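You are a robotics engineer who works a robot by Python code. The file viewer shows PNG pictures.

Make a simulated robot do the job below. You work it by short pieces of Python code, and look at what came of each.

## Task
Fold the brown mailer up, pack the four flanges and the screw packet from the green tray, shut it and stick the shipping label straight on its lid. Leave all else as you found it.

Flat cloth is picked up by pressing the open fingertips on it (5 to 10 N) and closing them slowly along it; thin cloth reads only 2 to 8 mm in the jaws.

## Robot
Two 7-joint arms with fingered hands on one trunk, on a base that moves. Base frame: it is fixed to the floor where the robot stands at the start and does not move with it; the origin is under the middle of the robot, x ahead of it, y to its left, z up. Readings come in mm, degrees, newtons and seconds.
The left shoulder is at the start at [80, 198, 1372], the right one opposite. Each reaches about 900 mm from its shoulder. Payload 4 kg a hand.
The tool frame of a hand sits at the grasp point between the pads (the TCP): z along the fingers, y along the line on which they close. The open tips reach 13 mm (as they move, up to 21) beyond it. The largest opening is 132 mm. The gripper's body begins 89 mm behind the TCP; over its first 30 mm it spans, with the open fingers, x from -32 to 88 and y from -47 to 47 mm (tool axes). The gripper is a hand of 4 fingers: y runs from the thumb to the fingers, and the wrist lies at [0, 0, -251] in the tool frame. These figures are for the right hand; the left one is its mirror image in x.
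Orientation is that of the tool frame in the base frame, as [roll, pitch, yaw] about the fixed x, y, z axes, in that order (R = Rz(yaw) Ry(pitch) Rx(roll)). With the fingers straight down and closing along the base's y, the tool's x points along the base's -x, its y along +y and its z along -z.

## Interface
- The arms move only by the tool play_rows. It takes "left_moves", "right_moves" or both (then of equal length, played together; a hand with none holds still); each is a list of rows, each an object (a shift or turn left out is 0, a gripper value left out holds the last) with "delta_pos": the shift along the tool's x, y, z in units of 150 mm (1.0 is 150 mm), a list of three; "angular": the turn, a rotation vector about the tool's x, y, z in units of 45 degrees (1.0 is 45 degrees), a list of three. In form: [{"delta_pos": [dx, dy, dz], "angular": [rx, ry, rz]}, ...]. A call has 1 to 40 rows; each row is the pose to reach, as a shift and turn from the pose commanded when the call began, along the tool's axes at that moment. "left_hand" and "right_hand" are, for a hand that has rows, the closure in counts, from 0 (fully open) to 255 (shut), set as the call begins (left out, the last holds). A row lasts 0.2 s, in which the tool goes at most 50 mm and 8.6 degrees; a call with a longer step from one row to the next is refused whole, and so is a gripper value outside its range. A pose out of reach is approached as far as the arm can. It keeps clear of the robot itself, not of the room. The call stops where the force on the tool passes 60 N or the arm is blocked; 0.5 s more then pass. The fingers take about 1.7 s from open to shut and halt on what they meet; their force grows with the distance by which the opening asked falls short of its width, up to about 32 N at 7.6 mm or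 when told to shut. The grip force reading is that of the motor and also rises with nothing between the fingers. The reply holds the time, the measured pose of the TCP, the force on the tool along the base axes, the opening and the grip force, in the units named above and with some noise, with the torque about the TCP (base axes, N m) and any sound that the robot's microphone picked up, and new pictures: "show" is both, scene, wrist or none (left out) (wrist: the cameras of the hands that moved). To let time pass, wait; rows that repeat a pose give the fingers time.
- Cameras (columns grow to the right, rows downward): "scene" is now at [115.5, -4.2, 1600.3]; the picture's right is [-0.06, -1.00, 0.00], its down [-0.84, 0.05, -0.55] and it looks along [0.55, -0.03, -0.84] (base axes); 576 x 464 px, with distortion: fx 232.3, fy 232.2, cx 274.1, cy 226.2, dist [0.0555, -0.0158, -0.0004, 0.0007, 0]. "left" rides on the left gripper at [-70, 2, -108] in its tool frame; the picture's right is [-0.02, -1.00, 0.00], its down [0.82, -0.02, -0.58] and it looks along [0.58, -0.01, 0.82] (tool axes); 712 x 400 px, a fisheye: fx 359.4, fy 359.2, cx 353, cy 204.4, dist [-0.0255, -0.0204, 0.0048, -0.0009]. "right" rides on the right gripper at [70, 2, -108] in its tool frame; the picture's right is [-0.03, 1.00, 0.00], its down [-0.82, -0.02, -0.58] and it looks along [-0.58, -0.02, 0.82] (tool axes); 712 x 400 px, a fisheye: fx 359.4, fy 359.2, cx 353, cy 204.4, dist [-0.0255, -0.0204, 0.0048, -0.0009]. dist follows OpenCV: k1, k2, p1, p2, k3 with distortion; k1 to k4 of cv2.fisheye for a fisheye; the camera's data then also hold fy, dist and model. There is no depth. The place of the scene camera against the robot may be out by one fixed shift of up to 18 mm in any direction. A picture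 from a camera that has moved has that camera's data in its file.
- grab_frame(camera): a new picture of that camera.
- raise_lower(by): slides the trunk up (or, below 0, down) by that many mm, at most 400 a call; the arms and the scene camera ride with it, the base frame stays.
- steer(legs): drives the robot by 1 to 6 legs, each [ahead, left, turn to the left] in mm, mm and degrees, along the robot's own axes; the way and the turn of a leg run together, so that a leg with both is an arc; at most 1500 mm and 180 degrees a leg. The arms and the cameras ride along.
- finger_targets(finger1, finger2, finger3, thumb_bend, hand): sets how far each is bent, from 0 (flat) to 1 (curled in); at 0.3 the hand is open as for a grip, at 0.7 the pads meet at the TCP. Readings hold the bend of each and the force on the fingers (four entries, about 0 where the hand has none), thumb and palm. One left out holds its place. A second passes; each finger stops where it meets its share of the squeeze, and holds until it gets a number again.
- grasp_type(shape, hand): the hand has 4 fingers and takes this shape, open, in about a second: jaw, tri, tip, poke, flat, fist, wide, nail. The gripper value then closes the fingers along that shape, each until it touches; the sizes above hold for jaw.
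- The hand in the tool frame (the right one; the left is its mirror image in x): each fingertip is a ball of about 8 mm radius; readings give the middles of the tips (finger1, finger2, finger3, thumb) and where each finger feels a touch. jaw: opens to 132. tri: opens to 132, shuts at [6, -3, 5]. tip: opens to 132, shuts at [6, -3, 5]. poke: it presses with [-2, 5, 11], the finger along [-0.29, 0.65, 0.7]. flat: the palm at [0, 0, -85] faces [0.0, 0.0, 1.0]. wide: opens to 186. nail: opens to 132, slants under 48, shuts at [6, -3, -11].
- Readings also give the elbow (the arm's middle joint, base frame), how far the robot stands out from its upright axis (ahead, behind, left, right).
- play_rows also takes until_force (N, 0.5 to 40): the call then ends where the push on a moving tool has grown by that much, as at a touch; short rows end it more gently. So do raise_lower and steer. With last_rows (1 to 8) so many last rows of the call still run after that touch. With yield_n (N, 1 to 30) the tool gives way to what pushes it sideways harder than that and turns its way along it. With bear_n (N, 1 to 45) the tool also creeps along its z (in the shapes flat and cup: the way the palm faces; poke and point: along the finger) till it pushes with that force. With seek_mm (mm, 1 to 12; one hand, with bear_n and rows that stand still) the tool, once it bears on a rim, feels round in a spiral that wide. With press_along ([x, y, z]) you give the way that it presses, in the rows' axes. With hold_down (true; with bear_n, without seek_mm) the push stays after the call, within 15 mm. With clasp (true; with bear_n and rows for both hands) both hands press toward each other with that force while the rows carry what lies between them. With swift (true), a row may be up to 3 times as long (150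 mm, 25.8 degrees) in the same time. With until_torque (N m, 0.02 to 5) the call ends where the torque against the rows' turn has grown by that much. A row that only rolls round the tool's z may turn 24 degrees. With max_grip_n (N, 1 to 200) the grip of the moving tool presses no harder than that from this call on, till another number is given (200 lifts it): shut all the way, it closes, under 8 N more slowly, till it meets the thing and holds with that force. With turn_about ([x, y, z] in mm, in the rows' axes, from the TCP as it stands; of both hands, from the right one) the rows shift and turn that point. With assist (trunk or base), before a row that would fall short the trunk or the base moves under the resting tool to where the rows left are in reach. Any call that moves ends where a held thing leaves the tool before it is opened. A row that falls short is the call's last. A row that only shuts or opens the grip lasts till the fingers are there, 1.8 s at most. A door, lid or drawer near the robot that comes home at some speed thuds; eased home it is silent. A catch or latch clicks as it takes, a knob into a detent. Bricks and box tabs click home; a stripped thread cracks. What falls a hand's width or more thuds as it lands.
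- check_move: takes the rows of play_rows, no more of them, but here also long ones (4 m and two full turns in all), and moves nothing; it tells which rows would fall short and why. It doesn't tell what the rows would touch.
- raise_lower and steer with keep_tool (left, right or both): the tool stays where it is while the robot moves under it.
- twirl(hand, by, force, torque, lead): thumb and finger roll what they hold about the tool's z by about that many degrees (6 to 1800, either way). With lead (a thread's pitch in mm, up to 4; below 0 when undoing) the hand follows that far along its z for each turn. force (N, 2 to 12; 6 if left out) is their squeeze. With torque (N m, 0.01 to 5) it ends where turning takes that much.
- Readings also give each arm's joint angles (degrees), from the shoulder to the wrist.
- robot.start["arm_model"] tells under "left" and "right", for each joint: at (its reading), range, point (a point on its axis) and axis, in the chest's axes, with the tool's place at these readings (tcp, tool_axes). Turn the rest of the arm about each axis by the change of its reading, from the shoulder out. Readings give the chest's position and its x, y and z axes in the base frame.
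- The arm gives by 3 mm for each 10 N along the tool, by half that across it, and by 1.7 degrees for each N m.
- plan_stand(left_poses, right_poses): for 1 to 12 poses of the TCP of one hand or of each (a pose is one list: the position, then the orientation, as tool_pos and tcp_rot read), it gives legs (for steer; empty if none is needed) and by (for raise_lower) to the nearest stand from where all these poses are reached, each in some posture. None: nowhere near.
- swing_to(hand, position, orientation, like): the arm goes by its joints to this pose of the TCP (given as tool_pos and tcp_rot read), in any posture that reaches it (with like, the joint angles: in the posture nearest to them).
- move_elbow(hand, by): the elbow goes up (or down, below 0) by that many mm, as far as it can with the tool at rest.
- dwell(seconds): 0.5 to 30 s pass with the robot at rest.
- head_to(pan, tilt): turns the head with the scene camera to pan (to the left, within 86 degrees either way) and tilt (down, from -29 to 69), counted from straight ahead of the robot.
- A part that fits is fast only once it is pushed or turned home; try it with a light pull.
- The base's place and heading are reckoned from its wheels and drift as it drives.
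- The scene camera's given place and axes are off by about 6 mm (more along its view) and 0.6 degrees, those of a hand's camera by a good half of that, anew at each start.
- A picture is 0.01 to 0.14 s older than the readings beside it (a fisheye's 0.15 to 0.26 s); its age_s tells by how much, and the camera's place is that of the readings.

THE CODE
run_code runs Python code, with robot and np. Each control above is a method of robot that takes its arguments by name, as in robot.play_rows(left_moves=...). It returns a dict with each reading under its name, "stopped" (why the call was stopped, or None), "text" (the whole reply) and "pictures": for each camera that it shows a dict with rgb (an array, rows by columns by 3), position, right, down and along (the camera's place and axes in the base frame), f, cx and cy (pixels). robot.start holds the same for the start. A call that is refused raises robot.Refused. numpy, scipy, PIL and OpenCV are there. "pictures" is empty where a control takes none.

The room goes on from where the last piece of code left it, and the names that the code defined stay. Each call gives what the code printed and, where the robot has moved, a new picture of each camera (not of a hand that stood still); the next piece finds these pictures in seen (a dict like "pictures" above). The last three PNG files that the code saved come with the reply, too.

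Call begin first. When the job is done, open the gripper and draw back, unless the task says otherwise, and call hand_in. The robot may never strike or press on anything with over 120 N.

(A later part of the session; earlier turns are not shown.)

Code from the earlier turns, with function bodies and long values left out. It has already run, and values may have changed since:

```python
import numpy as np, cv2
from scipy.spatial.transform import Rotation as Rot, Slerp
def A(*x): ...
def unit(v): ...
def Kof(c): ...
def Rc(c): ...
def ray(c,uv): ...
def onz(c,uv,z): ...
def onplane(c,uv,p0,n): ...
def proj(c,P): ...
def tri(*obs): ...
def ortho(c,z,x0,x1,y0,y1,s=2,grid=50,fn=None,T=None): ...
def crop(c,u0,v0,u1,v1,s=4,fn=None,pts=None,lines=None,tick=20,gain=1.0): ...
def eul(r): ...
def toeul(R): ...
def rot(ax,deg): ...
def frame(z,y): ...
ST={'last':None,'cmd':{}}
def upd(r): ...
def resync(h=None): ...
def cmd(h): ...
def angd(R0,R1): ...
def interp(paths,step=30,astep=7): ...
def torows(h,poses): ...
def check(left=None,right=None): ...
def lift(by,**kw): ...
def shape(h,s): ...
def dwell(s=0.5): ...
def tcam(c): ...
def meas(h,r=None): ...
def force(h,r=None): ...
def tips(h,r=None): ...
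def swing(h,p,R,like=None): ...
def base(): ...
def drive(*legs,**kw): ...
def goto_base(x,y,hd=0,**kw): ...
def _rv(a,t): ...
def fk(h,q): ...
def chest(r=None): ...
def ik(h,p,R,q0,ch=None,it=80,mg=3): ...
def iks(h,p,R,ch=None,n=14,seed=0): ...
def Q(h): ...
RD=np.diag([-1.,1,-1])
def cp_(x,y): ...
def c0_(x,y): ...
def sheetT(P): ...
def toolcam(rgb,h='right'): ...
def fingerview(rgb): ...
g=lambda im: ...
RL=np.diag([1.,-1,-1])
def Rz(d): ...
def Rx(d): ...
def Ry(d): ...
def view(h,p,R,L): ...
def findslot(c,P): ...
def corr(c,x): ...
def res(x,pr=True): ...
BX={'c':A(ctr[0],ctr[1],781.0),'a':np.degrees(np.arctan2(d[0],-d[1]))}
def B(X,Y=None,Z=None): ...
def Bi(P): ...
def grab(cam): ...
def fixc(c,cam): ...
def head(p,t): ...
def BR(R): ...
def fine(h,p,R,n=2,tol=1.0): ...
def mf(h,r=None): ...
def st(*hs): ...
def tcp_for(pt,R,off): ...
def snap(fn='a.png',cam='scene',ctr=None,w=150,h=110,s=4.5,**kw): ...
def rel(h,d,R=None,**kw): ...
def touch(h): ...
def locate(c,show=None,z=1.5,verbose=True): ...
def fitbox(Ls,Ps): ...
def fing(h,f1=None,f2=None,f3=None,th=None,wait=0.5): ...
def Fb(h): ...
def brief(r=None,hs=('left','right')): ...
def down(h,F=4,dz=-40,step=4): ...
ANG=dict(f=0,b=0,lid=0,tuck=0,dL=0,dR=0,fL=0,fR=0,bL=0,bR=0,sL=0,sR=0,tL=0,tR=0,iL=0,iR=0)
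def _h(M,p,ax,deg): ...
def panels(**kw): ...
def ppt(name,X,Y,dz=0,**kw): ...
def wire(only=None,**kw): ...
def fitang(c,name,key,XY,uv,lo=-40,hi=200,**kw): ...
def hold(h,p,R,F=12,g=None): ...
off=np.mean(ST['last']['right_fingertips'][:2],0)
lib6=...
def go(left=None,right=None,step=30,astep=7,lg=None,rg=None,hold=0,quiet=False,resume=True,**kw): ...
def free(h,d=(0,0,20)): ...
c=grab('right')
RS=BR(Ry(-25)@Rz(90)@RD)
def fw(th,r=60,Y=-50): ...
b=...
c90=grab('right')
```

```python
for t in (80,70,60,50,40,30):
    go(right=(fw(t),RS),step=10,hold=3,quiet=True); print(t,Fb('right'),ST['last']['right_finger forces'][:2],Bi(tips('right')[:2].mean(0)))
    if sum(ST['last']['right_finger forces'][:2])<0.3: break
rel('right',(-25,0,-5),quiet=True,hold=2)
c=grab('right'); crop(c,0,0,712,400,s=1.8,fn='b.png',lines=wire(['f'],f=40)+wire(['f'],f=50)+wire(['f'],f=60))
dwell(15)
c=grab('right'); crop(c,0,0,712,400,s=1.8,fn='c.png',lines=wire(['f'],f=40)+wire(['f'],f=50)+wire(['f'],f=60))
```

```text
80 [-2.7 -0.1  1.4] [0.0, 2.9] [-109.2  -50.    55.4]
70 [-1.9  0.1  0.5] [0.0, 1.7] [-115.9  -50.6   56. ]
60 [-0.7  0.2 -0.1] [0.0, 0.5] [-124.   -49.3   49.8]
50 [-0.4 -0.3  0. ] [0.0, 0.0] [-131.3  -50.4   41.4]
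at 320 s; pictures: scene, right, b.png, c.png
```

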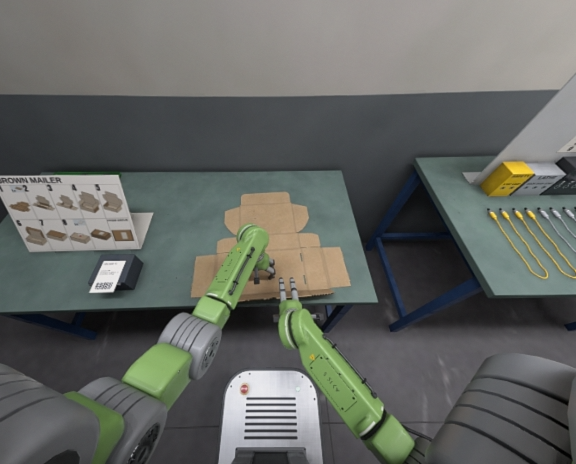

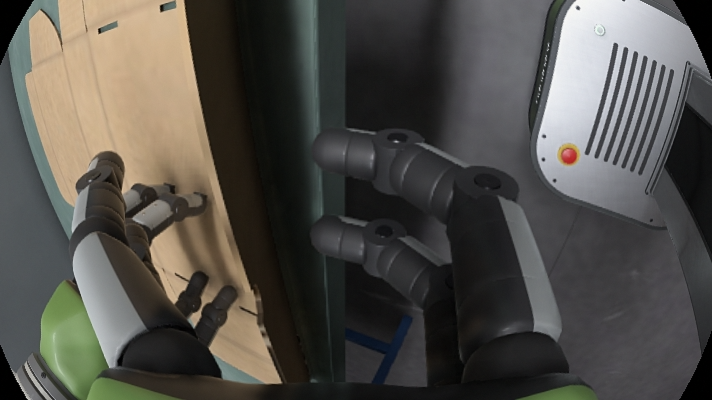

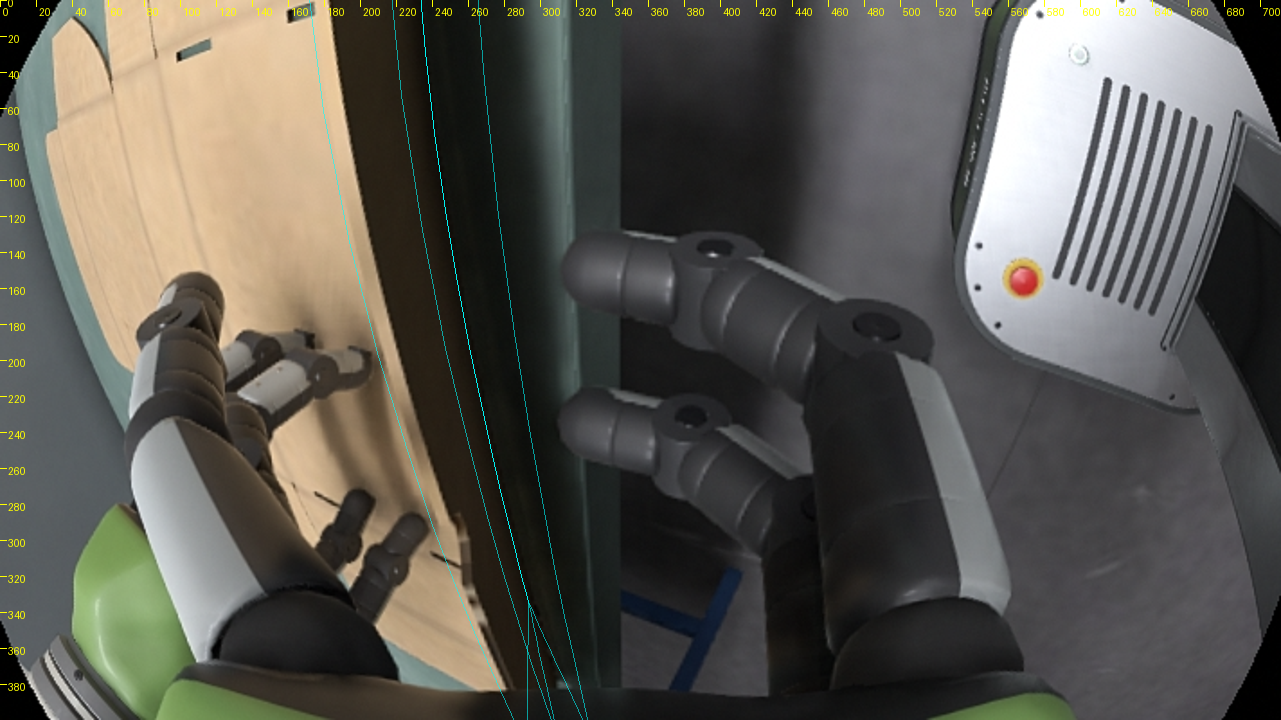

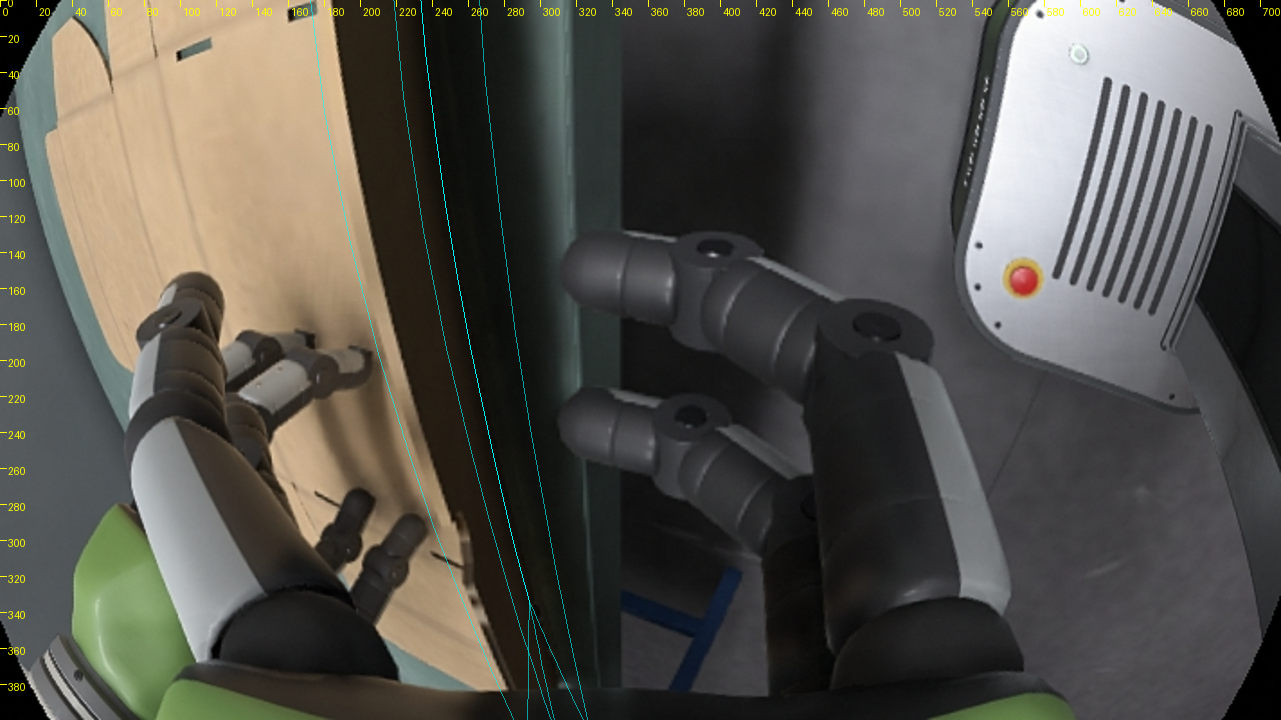

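```python
free('left'); hold('left',B(12,52,15),BR(RL),20)
go(right=[(fw(t,r=54),RS) for t in (50,60,70,80,90,100,110,117,123)],step=10,hold=4,quiet=True); print(Fb('right'),ST['last']['right_finger forces'],Bi(tips('right')[:2].mean(0)))
c=grab('right'); crop(c,0,0,712,400,s=1.8,fn='b.png',lines=wire(['f'],f=110)+wire(['f'],f=120)+wire(['f'],f=130))
go(right=[(fw(t,r=54),RS) for t in (110,95,80,65)],step=10,hold=3,quiet=True)
c=grab('right'); crop(c,0,0,712,400,s=1.8,fn='c.png',lines=wire(['f'],f=80)+wire(['f'],f=90))
```

```text
!! off left 11.4 0.6
  L p [ 655.6 -425.6  798.4] box [13.8 53.3 17.4] F [-5.   0.5 17.4] w 74.3 ff [10.9, 1.8, 9.3, 0.0, 0.0, 0.0]
[-5.8 -0.1  0.5] [0.0, 4.7, 0.0, 0.0, 0.1, 0.0] [-70.3 -51.3  51.6]
at 331 s; pictures: scene, right, left, b.png, c.png
```

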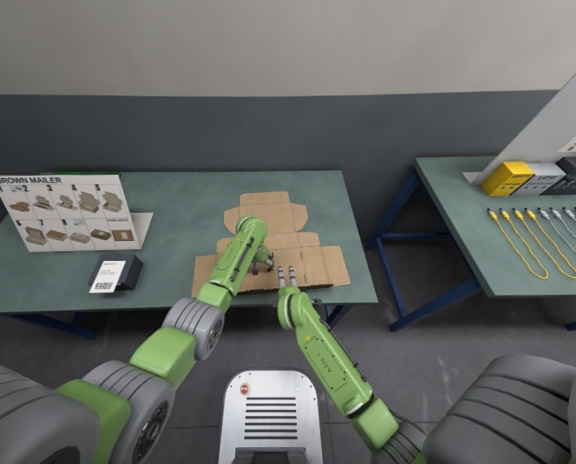

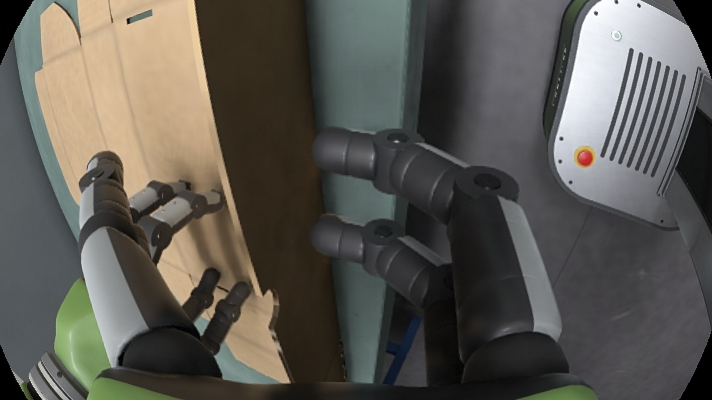

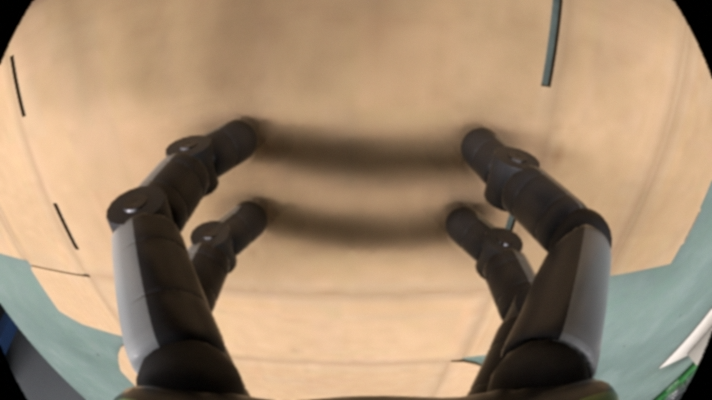

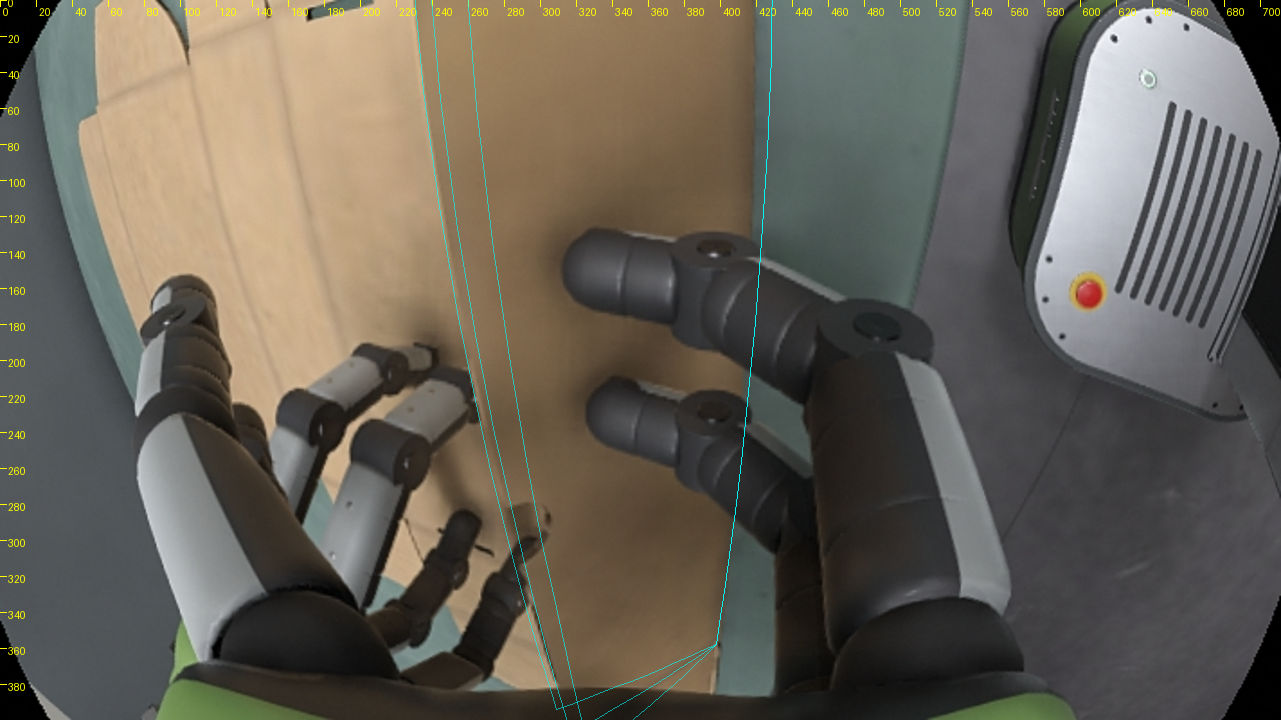

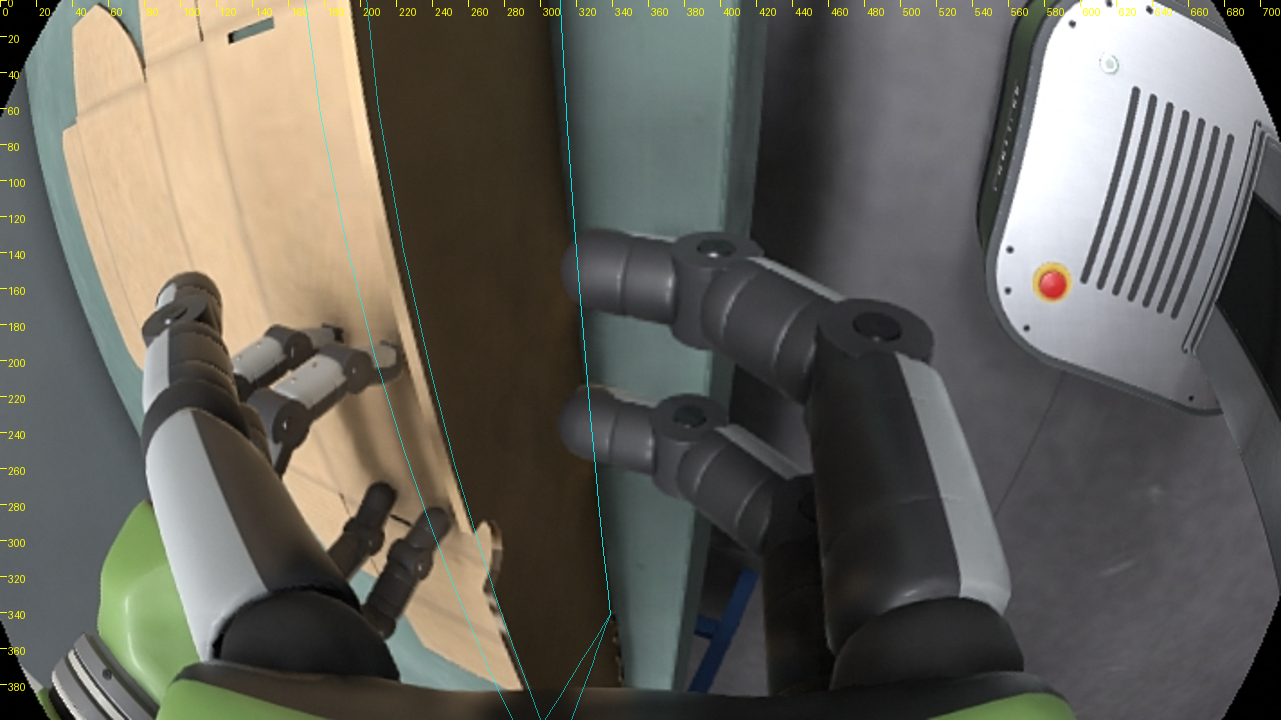

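```python
go(right=[(fw(t,r=56),RS) for t in (80,95,110,120,127,133)],step=10,hold=4,quiet=True); print(Fb('right'),ST['last']['right_finger forces'],Bi(tips('right')[:2].mean(0)))
go(right=[(fw(t,r=56),RS) for t in (120,105,90,75)],step=10,hold=3,quiet=True)
go(right=(B(-140,-200,130),RS),quiet=True)
free('left'); go(left=(B(-40,0,150),BR(RL)),lg=0,hold=4,quiet=True); c=grab('left'); locate(c)
c=grab('right'); crop(c,0,0,712,400,s=1.8,fn='c.png',lines=wire(f=90))
```

```text
[-5.8  0.6  1.4] [0.0, 5.0, 0.0, 0.0, 0.0, 0.1] [-58.8 -51.6  49.9]
  !! off left 10.2 0.7
slots 4 box [ 648.5 -482.4  781. ] 4.5
at 340 s; pictures: scene, right, left, c.png
```

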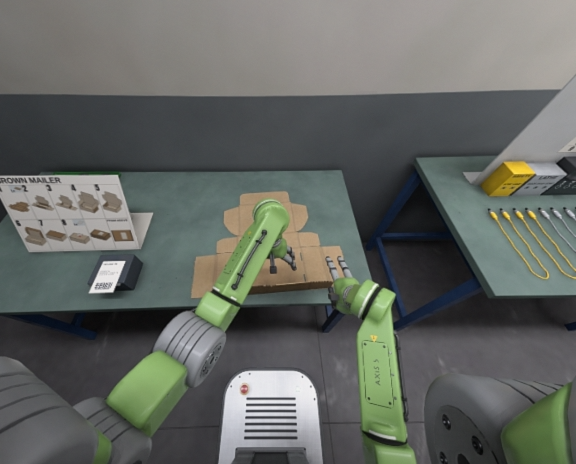

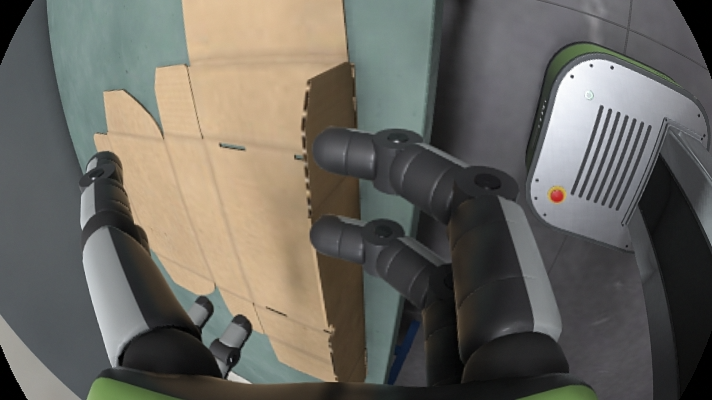

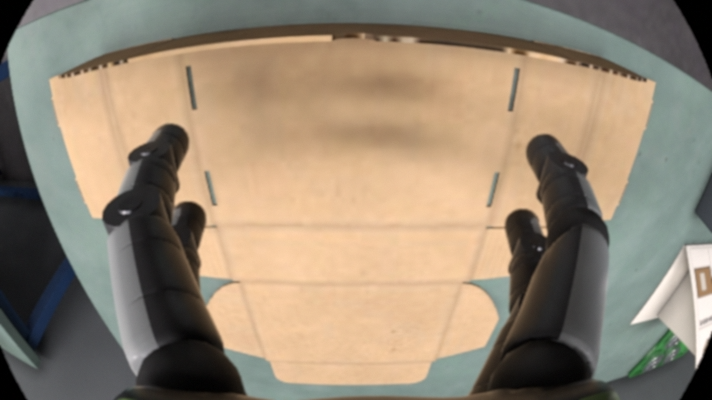

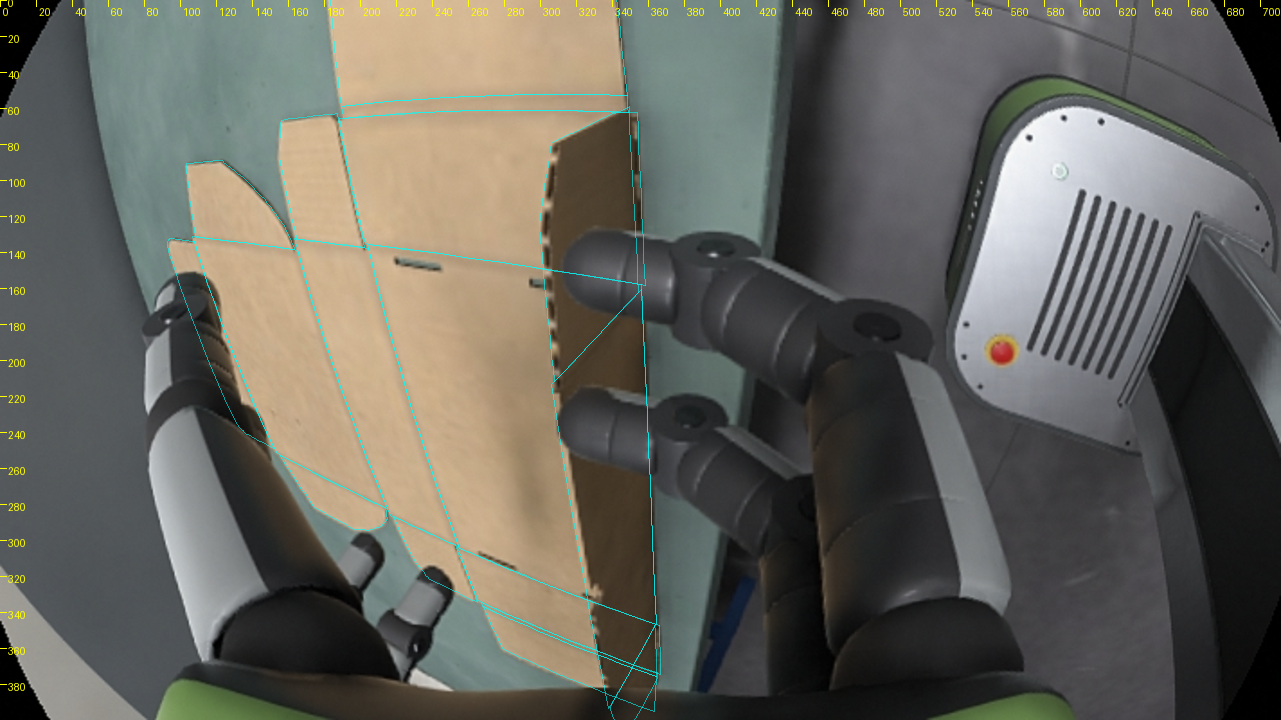

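```python
ANG['f']=89.5
go(left=(A(600,-250,950),RL),quiet=True)
shape('right','jaw'); go(rg=150,hold=3,quiet=True)
RP=BR(Ry(-10)@Rz(90)@RD)
go(right=(B(-92,-20,125),RP),hold=2,quiet=True); fine('right',B(-92,-20,125),RP)
c=grab('scene'); ortho(c,780,480,1260,-1300,-600,s=1.3,grid=50,fn='a.png')
go(right=(B(-89,-20,48),RP),hold=2,step=15); fine('right',B(-89,-20,48),RP)
go(rg=255,hold=8,max_grip_n=12); st('right')
```

```text
R p [ 563.4 -512.6  825.6] box [-87.2 -23.4  44.6] F [ 0.2 -0.3 -0.2] w 54.5 ff [0.0, 0.0, 0.1, 0.0, 0.0, 0.1]
  R p [ 561.4 -509.   828.8] box [-88.9 -19.7  47.8] F [-0.1 -0.1  0. ] w 0.0 ff [10.4, 11.3, 11.0, 0.1, 10.5, 0.1]
  R box [-88.9 -19.7  47.8] F [-0.1 -0.1  0. ] w 0.0 ff [10.4, 11.3, 11.0, 0.1, 10.5, 0.1] tips [[-95, -37, 41], [-93, -1, 41], [-81, -1, 45], [-81, -38, 44]]
at 356 s; pictures: scene, right, left, a.png
```

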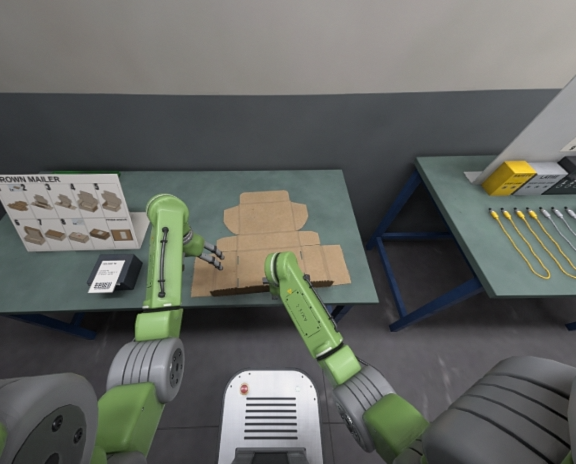

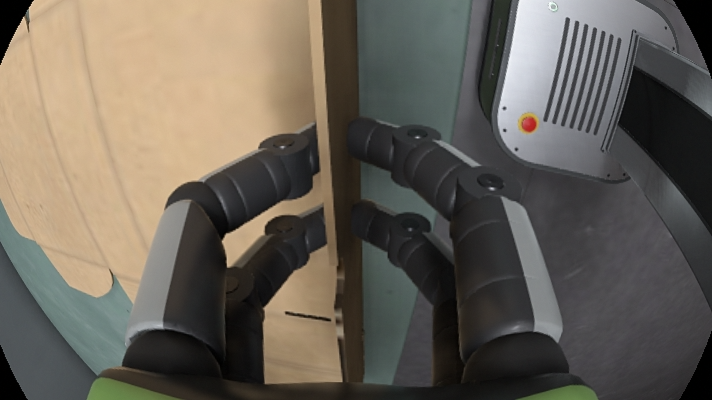

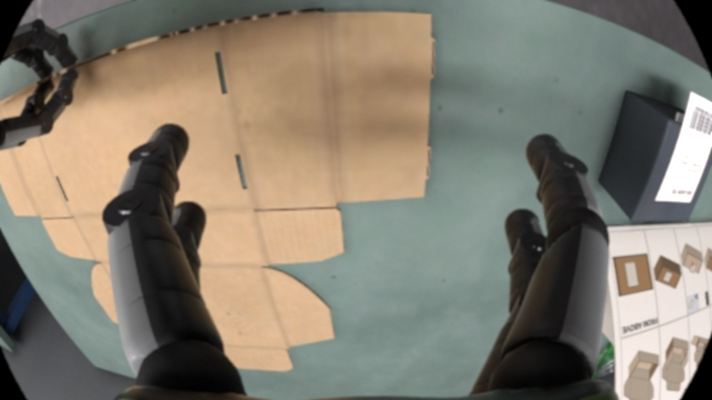

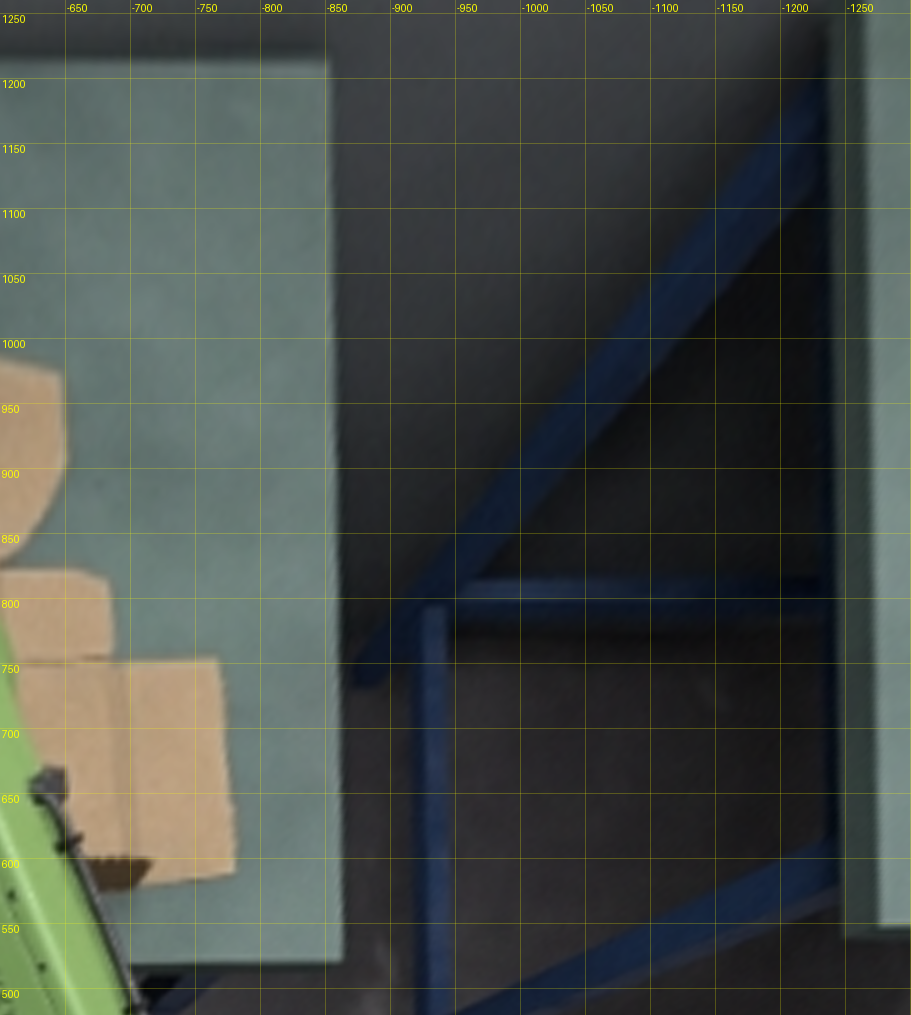

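```python
def carry(h,c1,a1,n=8,dz=0,step=15,**kw):
    p,R=cmd(h); pl=Bi(p); Rl=Rz(-BX['a'])@R; c0=BX['c'].copy(); a0=BX['a']; path=[]
    for k in range(1,n+1):
        t=k/n; c=c0+(A(c1[0],c1[1],781)-c0)*t; a=a0+(a1-a0)*t
        path.append((Rz(a)@pl+c+A(0,0,dz*min(1,k/1)),Rz(a)@Rl))
    r=go(**{h:path},step=step,hold=2,**kw); BX['c']=A(c1[0],c1[1],781); BX['a']=a1; return r
resync('right')
carry('right',(612,-728),0.8,dz=1.5,astep=3)
go(rg=150,hold=6,quiet=True); resync('right'); rel('right',(0,0,90),quiet=True)
snap(lines=wire())
```

```text
R p [ 523.7 -747.9  830.7] box [-145.3 -254.8   49.7] F [-0.2  0.2 -0.4] w 0.8 ff [10.0, 12.1, 10.9, 0.0, 11.1, 0.1]
at 365 s; pictures: scene, right, a.png
```

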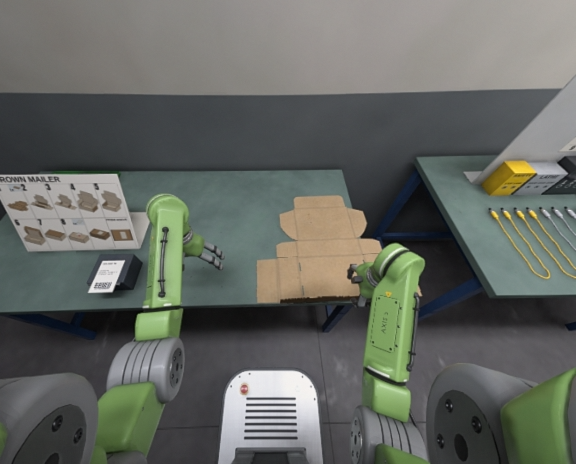

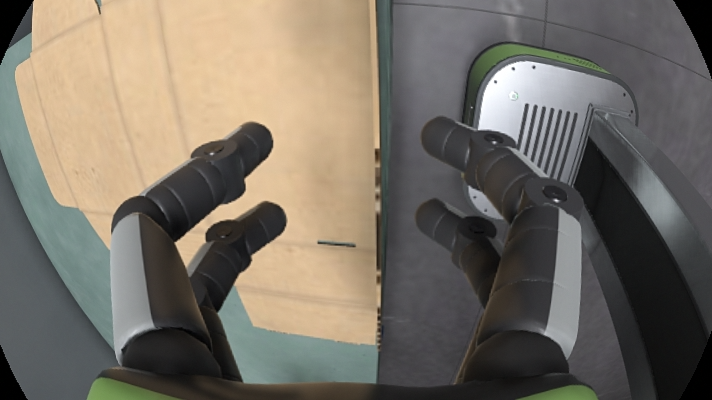

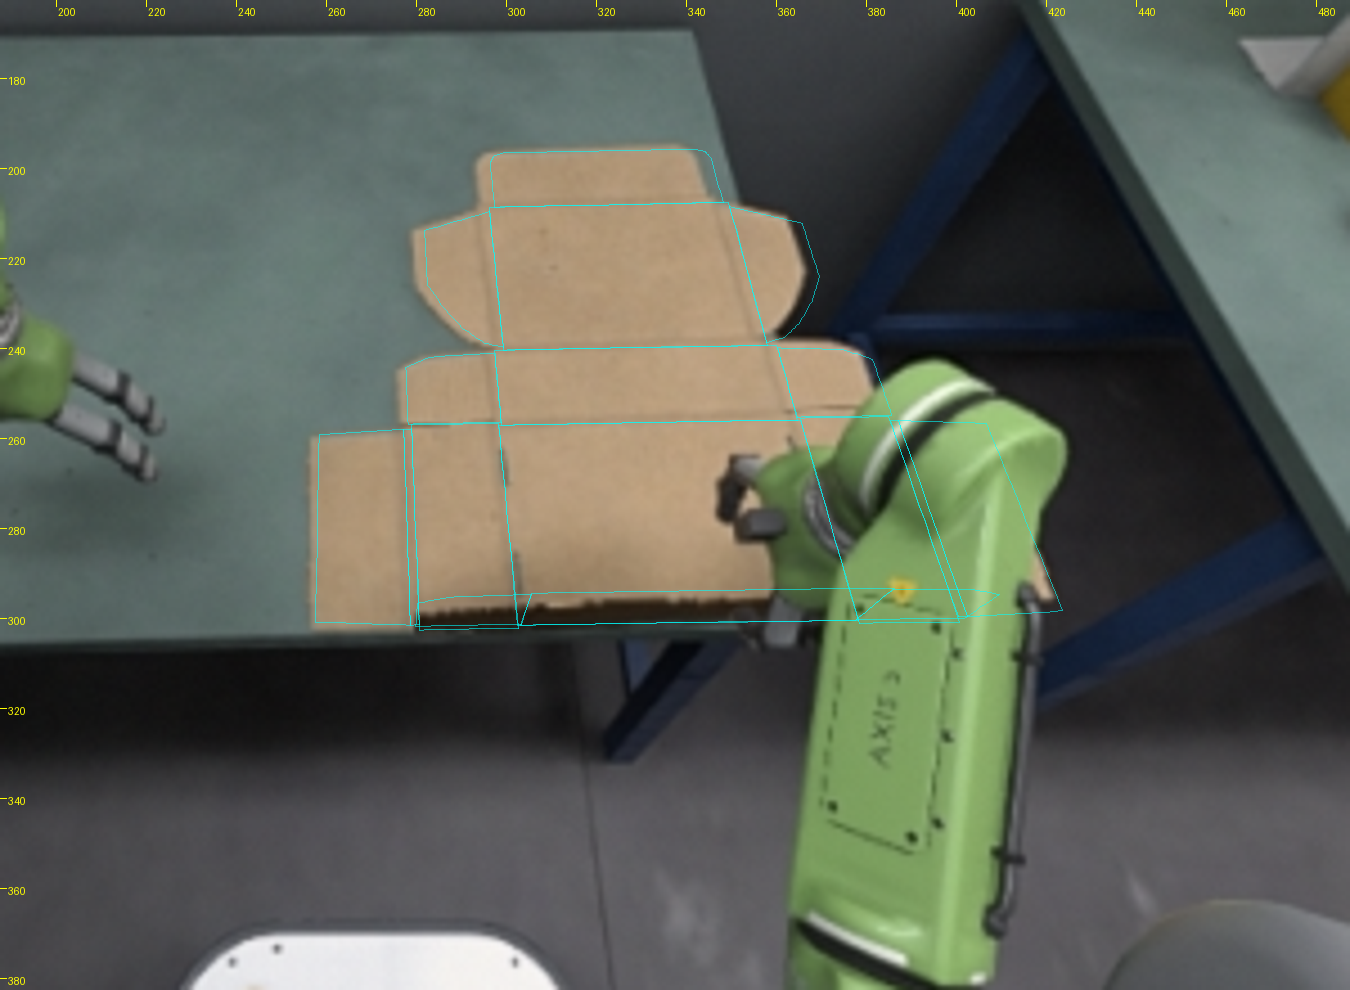

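```python
go(right=(A(560,-690,960),RD),left=(A(560,-260,970),RL),rg=0,quiet=True)
goto_base(265,-690,0)
lift(-50)
go(left=(B(-30,0,150),BR(RL)),hold=2,quiet=True); locate(grab('left'))
sc=grab('scene'); ortho(sc,2,-200,500,-330,330,s=1.5,grid=20,T=B,fn='a.png')
offR=A(0,3.8,-4)
def hookpose(th,lam,Y=-155,s=110,tilt=35,gap=9.5):
    ab=th+lam; phi=20+ab*(92-20)/143.
    R=BR(Ry(-phi)@Rx(tilt)@RD)
    return tcp_for(B(ppt('lid',166+s,Y,dz=-(gap+18*abs(np.sin(np.radians(ab-phi)))),b=th,lid=lam)),R,offR),R
P=[(B(200,-260,100),hookpose(0,0)[1]),hookpose(0,0,Y=-230,gap=20),hookpose(0,0,gap=20)]+[hookpose(t,20) for t in (10,30,50,70,90,110,125)]
check(right=P)
q=Q('right')
for p,R in P:
    q,e,ea=ik('right',p,R,q); print(q,round(e,1),round(ea,1),'wrist',p-251*R[:,2])
```

```text
base [ 263.3 -694.3   -0.1] None
chest [352.4, -653.6, 1345.4] None
slots 4 box [ 616.  -724.3  781. ] 2.41
right hand would fall short: row 1, 2, 3, 4, 5, 6, 7, 8, 9, 10 (row 1: joint 5 at its end (1 is at the shoulder); short by 31.0 mm and 7.0 degrees; another posture of the arm reaches the last pose; with assist the robot looks for a place from which the rows are in reach)
right fingertips at the last pose, as now bent (base frame): [[657.0, -739.0, 909.0], [655.0, -739.0, 945.0], [760.0, -844.0, 950.0], [762.0, -844.0, 914.0]]
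[ 27.9  37.4 -23.   91.9 161.  141.3   8.5] 35.7 5.4 wrist [  762.6 -1122.5  1074.2]
[ 15.5  41.5 -23.   75.6 161.  115.8  27.5] 86.8 20.6 wrist [  839.2 -1090.1   943.9]
[  6.1  38.1 -23.   80.8 161.  111.2  39.8] 78.4 21.9 wrist [  836.  -1015.1   943.9]
[  6.8  32.4 -23.  101.7 161.  117.4  35.7] 62.6 22.8 wrist [  779.  -1017.5  1004.7]
[  8.1  26.8 -23.  118.3 161.  122.7  32.3] 57.9 23.3 wrist [  721.3 -1020.   1039.3]
[  9.   20.  -23.  134.6 161.  125.8  30.3] 60.8 25.0 wrist [  653.2 -1022.8  1054.4]
[ 26.7   9.4  -3.  134.7 161.  160.2   3.7] 96.4 27.6 wrist [  578.5 -1026.   1048.9]
[ 35.3   2.   -8.1 144.  161.  161.  -17.1] 73.3 33.6 wrist [  504.  -1029.1  1020.6]
[  99.4  -63.    92.     5.   161.   161.  -131.9] 129.8 8.4 wrist [  436.9 -1031.9   969.6]
[  99.6  -63.    92.     5.   161.   161.  -137.2] 84.7 2.9 wrist [  395.7 -1033.7   917.9]
at 375 s; pictures: scene, right, left, a.png
```

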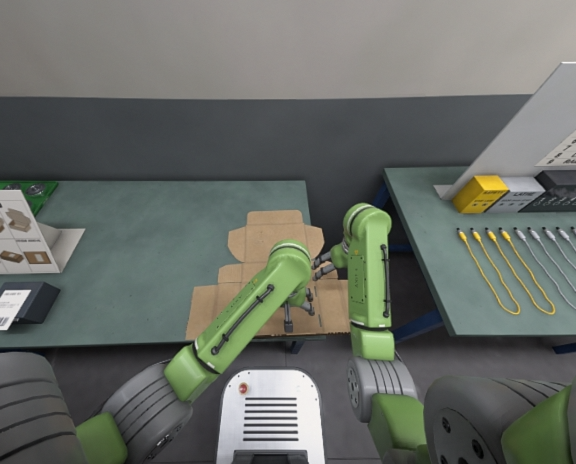

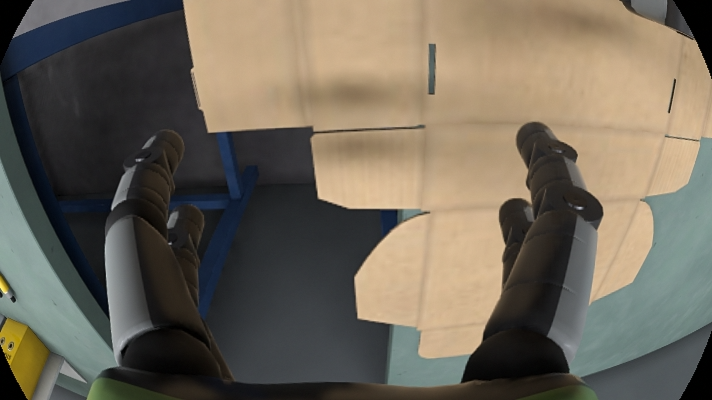

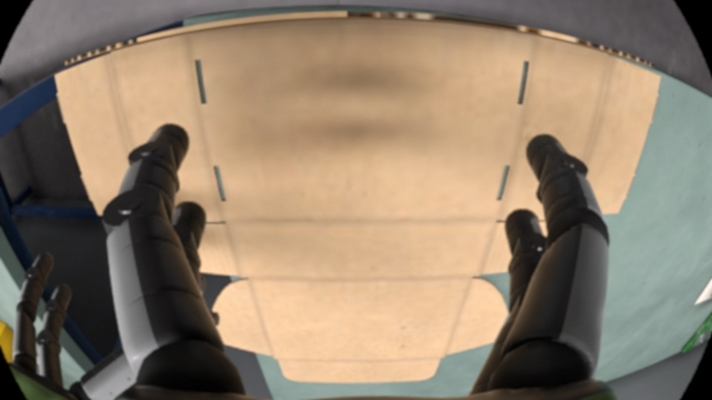

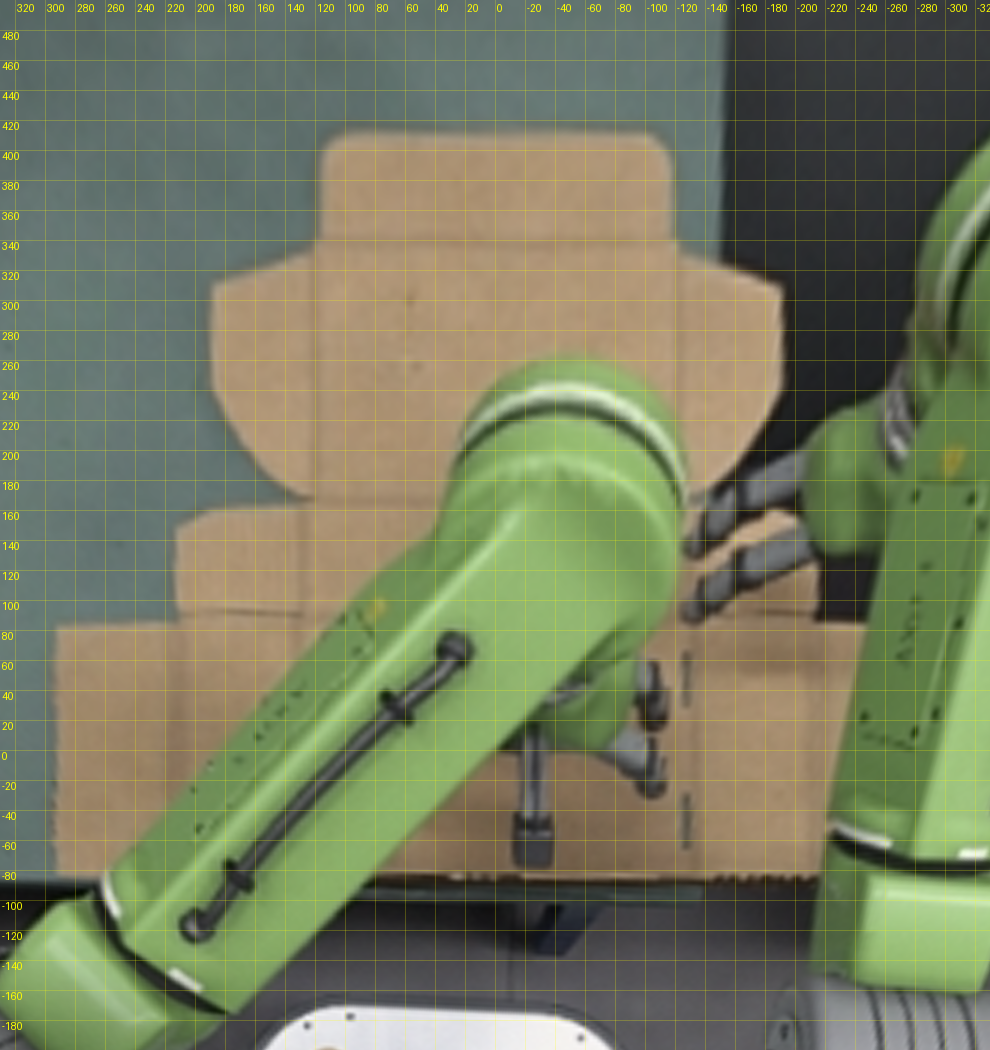

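```python
lib7=r'''
def dense(P,step=40,astep=12):
    out=[P[0]]
    for (p0,R0),(p,R) in zip(P[:-1],P[1:]):
        n=max(1,int(np.ceil(np.linalg.norm(p-p0)/step)),int(np.ceil(angd(R0,R)/astep))); rv=Rot.from_matrix(R0.T@R).as_rotvec()
        out+=[(p0+(p-p0)*k/n,R0@Rot.from_rotvec(rv*k/n).as_matrix()) for k in range(1,n+1)]
    return out
def track(h,P,q0,ch=None,show=False):
    q=np.array(q0,float); worst=0; qs=[]
    for p,R in dense(P):
        qn,e,ea=ik(h,p,R,q,ch,it=40); jump=np.abs(qn-q).max() if qs else 0; q=qn; qs.append(q); worst=max(worst,e+3*ea+max(0,jump-45))
        if show: print(q,round(e,1),round(ea,1))
    qs=np.array(qs); return worst,qs
def postures(h,P,ch=None):
    for q in iks(h,*P[0],ch=ch):
        w,qs=track(h,P,q,ch); print(h,'start',q,'worst',round(w,1),'\n    min',qs.min(0),'\n    max',qs.max(0))
'''
open('lib7.py','w').write(lib7); exec(lib7)
postures('right',P)
RH=BR(Rx(-45)@Rz(-90)@RL); print(RH)
postures('left',[(B(0,30,120),BR(RL)),(B(0,30,15),BR(RL)),(B(-20,60,100),BR(RL)),(B(-40,125,20),RH)])
print(Q('left'),Q('right'))
```

```text
right start [  28.9    8.    40.1   45.2   79.5 -118.2  -84.5] worst 220.8 
    min [  14.2    8.   -23.     5.    64.8 -161.  -169. ] 
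    max [ 64.4  68.6  40.1  45.2 151.9 -63.7 -84.5]
[[ 0.  -1.   0. ]
 [-0.7 -0.  -0.7]
 [ 0.7  0.  -0.7]]
left start [-36.2 -23.3  51.3  86.5 116.3 152.3  64.9] worst 72.6 
    min [-36.2 -36.1   1.3  86.5 116.3 107.9 -71.2] 
    max [ 22.  -13.8  51.3 130.  161.  152.3  84.2]
left start [ -36.2  -41.2   84.8   59.    46.1 -128.5   -5.4] worst 0.2 
    min [ -36.2  -57.3   45.4   56.5   35.3 -128.5 -156.9] 
    max [ 18.1 -32.9  84.8  95.1  82.8 -93.9  -5.4]
[ -45.3  -41.    84.7   64.5   52.7 -138.5    8.8] [  2.5 -20.5  49.2  88.  110.8 158.6  17.8]
at 375 s; pictures: none, as the robot has not moved
```

```python
offR=A(0,-3.8,-4)
def hookpose(th,lam,Y=-155,s=110,tilt=35,gap=9.5,p0=20,p1=85):
    ab=th+lam; phi=p0+ab*(p1-p0)/143.
    R=BR(Ry(-phi)@Rx(tilt)@Rz(180)@RD)
    return tcp_for(B(ppt('lid',166+s,Y,dz=-(gap+18*abs(np.sin(np.radians(ab-phi)))),b=th,lid=lam)),R,offR),R
for tilt,p1 in ((35,85),(25,80),(45,70)):
    k=dict(tilt=tilt,p1=p1)
    P=[(B(200,-260,100),hookpose(0,0,**k)[1]),hookpose(0,0,Y=-230,gap=20,**k),hookpose(0,0,gap=20,**k)]+[hookpose(t,20,**k) for t in (10,30,50,70,90,110,125)]
    print(k); postures('right',P)
```

```text
{'tilt': 35, 'p1': 85}
right start [  28.9    4.4   55.    28.4   75.9 -111.8   88.6] worst 229.0 
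    min [  14.2    4.4  -23.     5.    64.8 -140.3  -17. ] 
    max [ 64.1  69.4  55.   33.  132.8 -63.9  88.6]
{'tilt': 25, 'p1': 80}
right start [  25.3    0.9   44.2   53.9   68.9 -114.1   98.8] worst 0.3 
    min [  10.3  -53.8    4.8   24.7   53.3 -121.6   29.7] 
    max [ 73.1  38.2  44.2 109.4 121.  -74.4  98.8]
{'tilt': 45, 'p1': 70}
right start [  31.6   15.9   47.4   16.2   84.5 -115.3   83.1] worst 218.2 
    min [  17.2   15.9  -23.     5.    73.9 -134.7   -2.2] 
    max [ 58.9  70.5  47.4  35.1 118.6 -75.9  83.1]
at 375 s; pictures: none, as the robot has not moved
```

```python
go(left=(B(0,200,190),BR(RL)),quiet=True)
k=dict(tilt=28,p1=80)
R0=hookpose(0,0,**k)[1]
swing('right',B(170,-230,190),R0,like=[25,0,44,54,69,-114,99])
lift(-40)
P=[(B(200,-260,100),R0),hookpose(0,0,Y=-230,gap=20,**k),hookpose(0,0,gap=20,**k)]+[hookpose(t,20,**k) for t in (10,30,50,70,90,110,125)]
check(right=P)
```

```text
R p [ 796.1 -948.8  971.4] box [ 170.4 -231.9  190.4] F [-1.4 -0.6  0. ] w 131.5 ff [0.1, 0.0, 0.0, 0.0, 0.0, 0.1]
  q [25.0, -4.6, 45.8, 71.8, 85.2, -134.4, 119.4]
chest [352.9, -652.7, 1326.3] None
right hand would fall short: row 8, 9, 10 (row 8: the arm would meet the robot's body; short by 9.0 mm and 1.0 degrees; another posture of the arm reaches the last pose; with assist the robot looks for a place from which the rows are in reach)
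right fingertips at the last pose, as now bent (base frame): [[758.0, -851.0, 941.0], [752.0, -852.0, 905.0], [662.0, -735.0, 917.0], [668.0, -735.0, 953.0]]
at 385 s; pictures: scene, right, left
```

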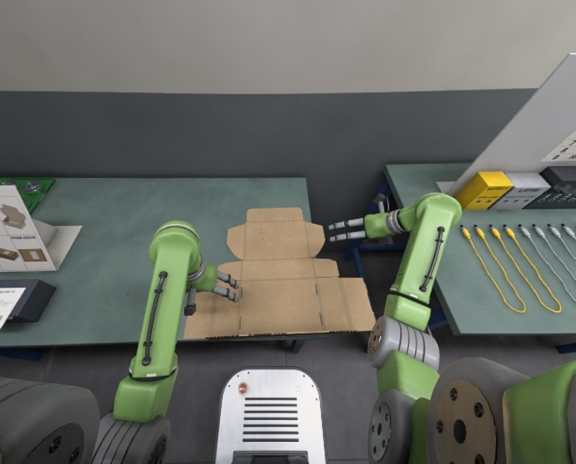

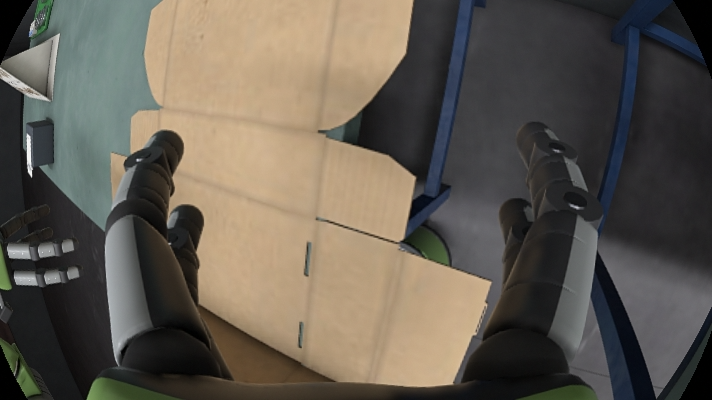

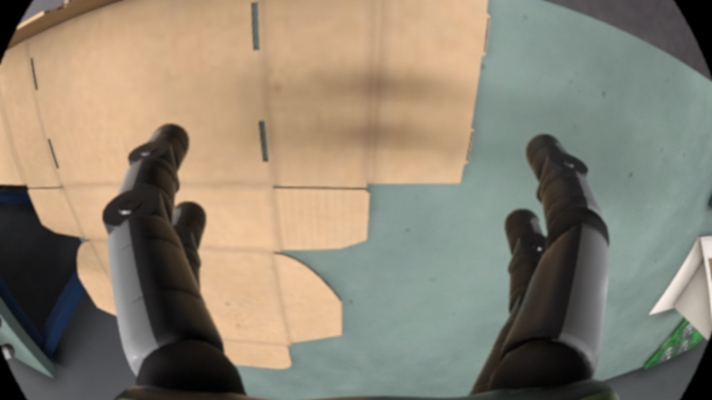

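```python
fing('right',0.77,0.77,0.03,0.03,wait=0); fing('right',0.77,0.77,0.03,0.03)
go(left=(B(20,0,130),BR(RL)),lg=90,quiet=True)
hold('left',B(25,-10,15),BR(RL),18)
go(right=[(B(230,-260,100),R0),hookpose(0,0,Y=-225,gap=20,**k)],hold=1); st('right')
go(right=hookpose(0,0,Y=-165,gap=14,**k),step=12,hold=2); st('right')
for th,lam,Y in ((3,3,-162),(10,10,-155),(20,17,-155),(35,20,-155)):
    go(right=hookpose(th,lam,Y=Y,**k),step=12,hold=3,quiet=True); print(th,Fb('right'),ST['last']['right_finger forces'],Bi(tips('right')[:2]).round(),'L',Fb('left'))
snap(lines=wire(b=35,lid=20),w=160,h=130,s=4)
```

```text
tips [[18.2, 49.5, 11.4], [-17.6, 49.7, 12.1], [-17.8, -96.3, -8.3], [19.2, -96.5, -7.8]] [0.44, 0.44, 0.08, 0.24]
  tips [[18.0, 5.8, 3.7], [-17.1, 6.2, 4.4], [-18.6, -101.0, -9.9], [17.7, -99.7, -11.8]] [0.71, 0.71, 0.03, 0.27]
  L p [ 642.9 -733.1  796.9] box [26.5 -9.9 15.9] F [-4.   2.4 15.9] w 84.9 ff [6.2, 2.1, 8.1, 0.0, 0.6, 0.1]
  R p [ 902.2 -938.5  750.4] box [ 276.9 -226.   -30.6] F [ 0.  -0.5  0. ] w 85.0 ff [0.0, 0.0, 0.1, 0.0, 0.1, 0.0]
  R box [ 276.9 -226.   -30.6] F [ 0.  -0.5  0. ] w 85.0 ff [0.0, 0.0, 0.1, 0.0, 0.1, 0.0] tips [[292, -225, -19], [258, -225, -32], [240, -141, 16], [273, -141, 31]]
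  R p [ 899.8 -878.7  755.8] box [ 277.  -166.1  -25.2] F [-0.1 -0.   0.1] w 85.0 ff [0.0, 0.0, 0.0, 0.0, 0.1, 0.0]
  R box [ 277.  -166.1  -25.2] F [-0.1 -0.   0.1] w 85.0 ff [0.0, 0.0, 0.0, 0.0, 0.1, 0.0] tips [[292, -165, -14], [259, -165, -27], [240, -81, 21], [273, -81, 37]]
3 [-0.1 -0.7 -0.8] [0.4, 0.0, 0.0, 0.0, 0.0, 0.1] [[ 293. -162.   12.]
 [ 260. -163.   -4.]] L [-2.7  1.3 17.9]
10 [ 0.  -0.8 -1. ] [1.7, 0.1, 0.1, 0.0, 0.0, 0.0] [[ 289. -154.   47.]
 [ 256. -154.   32.]] L [-3.5  1.3 17.9]
20 [ 0.3 -1.1 -1.8] [1.4, 0.0, 0.0, 0.0, 0.0, 0.0] [[ 270. -156.   97.]
 [ 241. -155.   75.]] L [-2.7  1.6 18.1]
35 [ 0.7 -1.2 -1.8] [0.1, 2.2, 0.1, 0.0, 0.0, 0.1] [[ 241. -154.  141.]
 [ 216. -154.  115.]] L [-2.5  1.3 17.6]
at 408 s; pictures: scene, right, left, a.png
```

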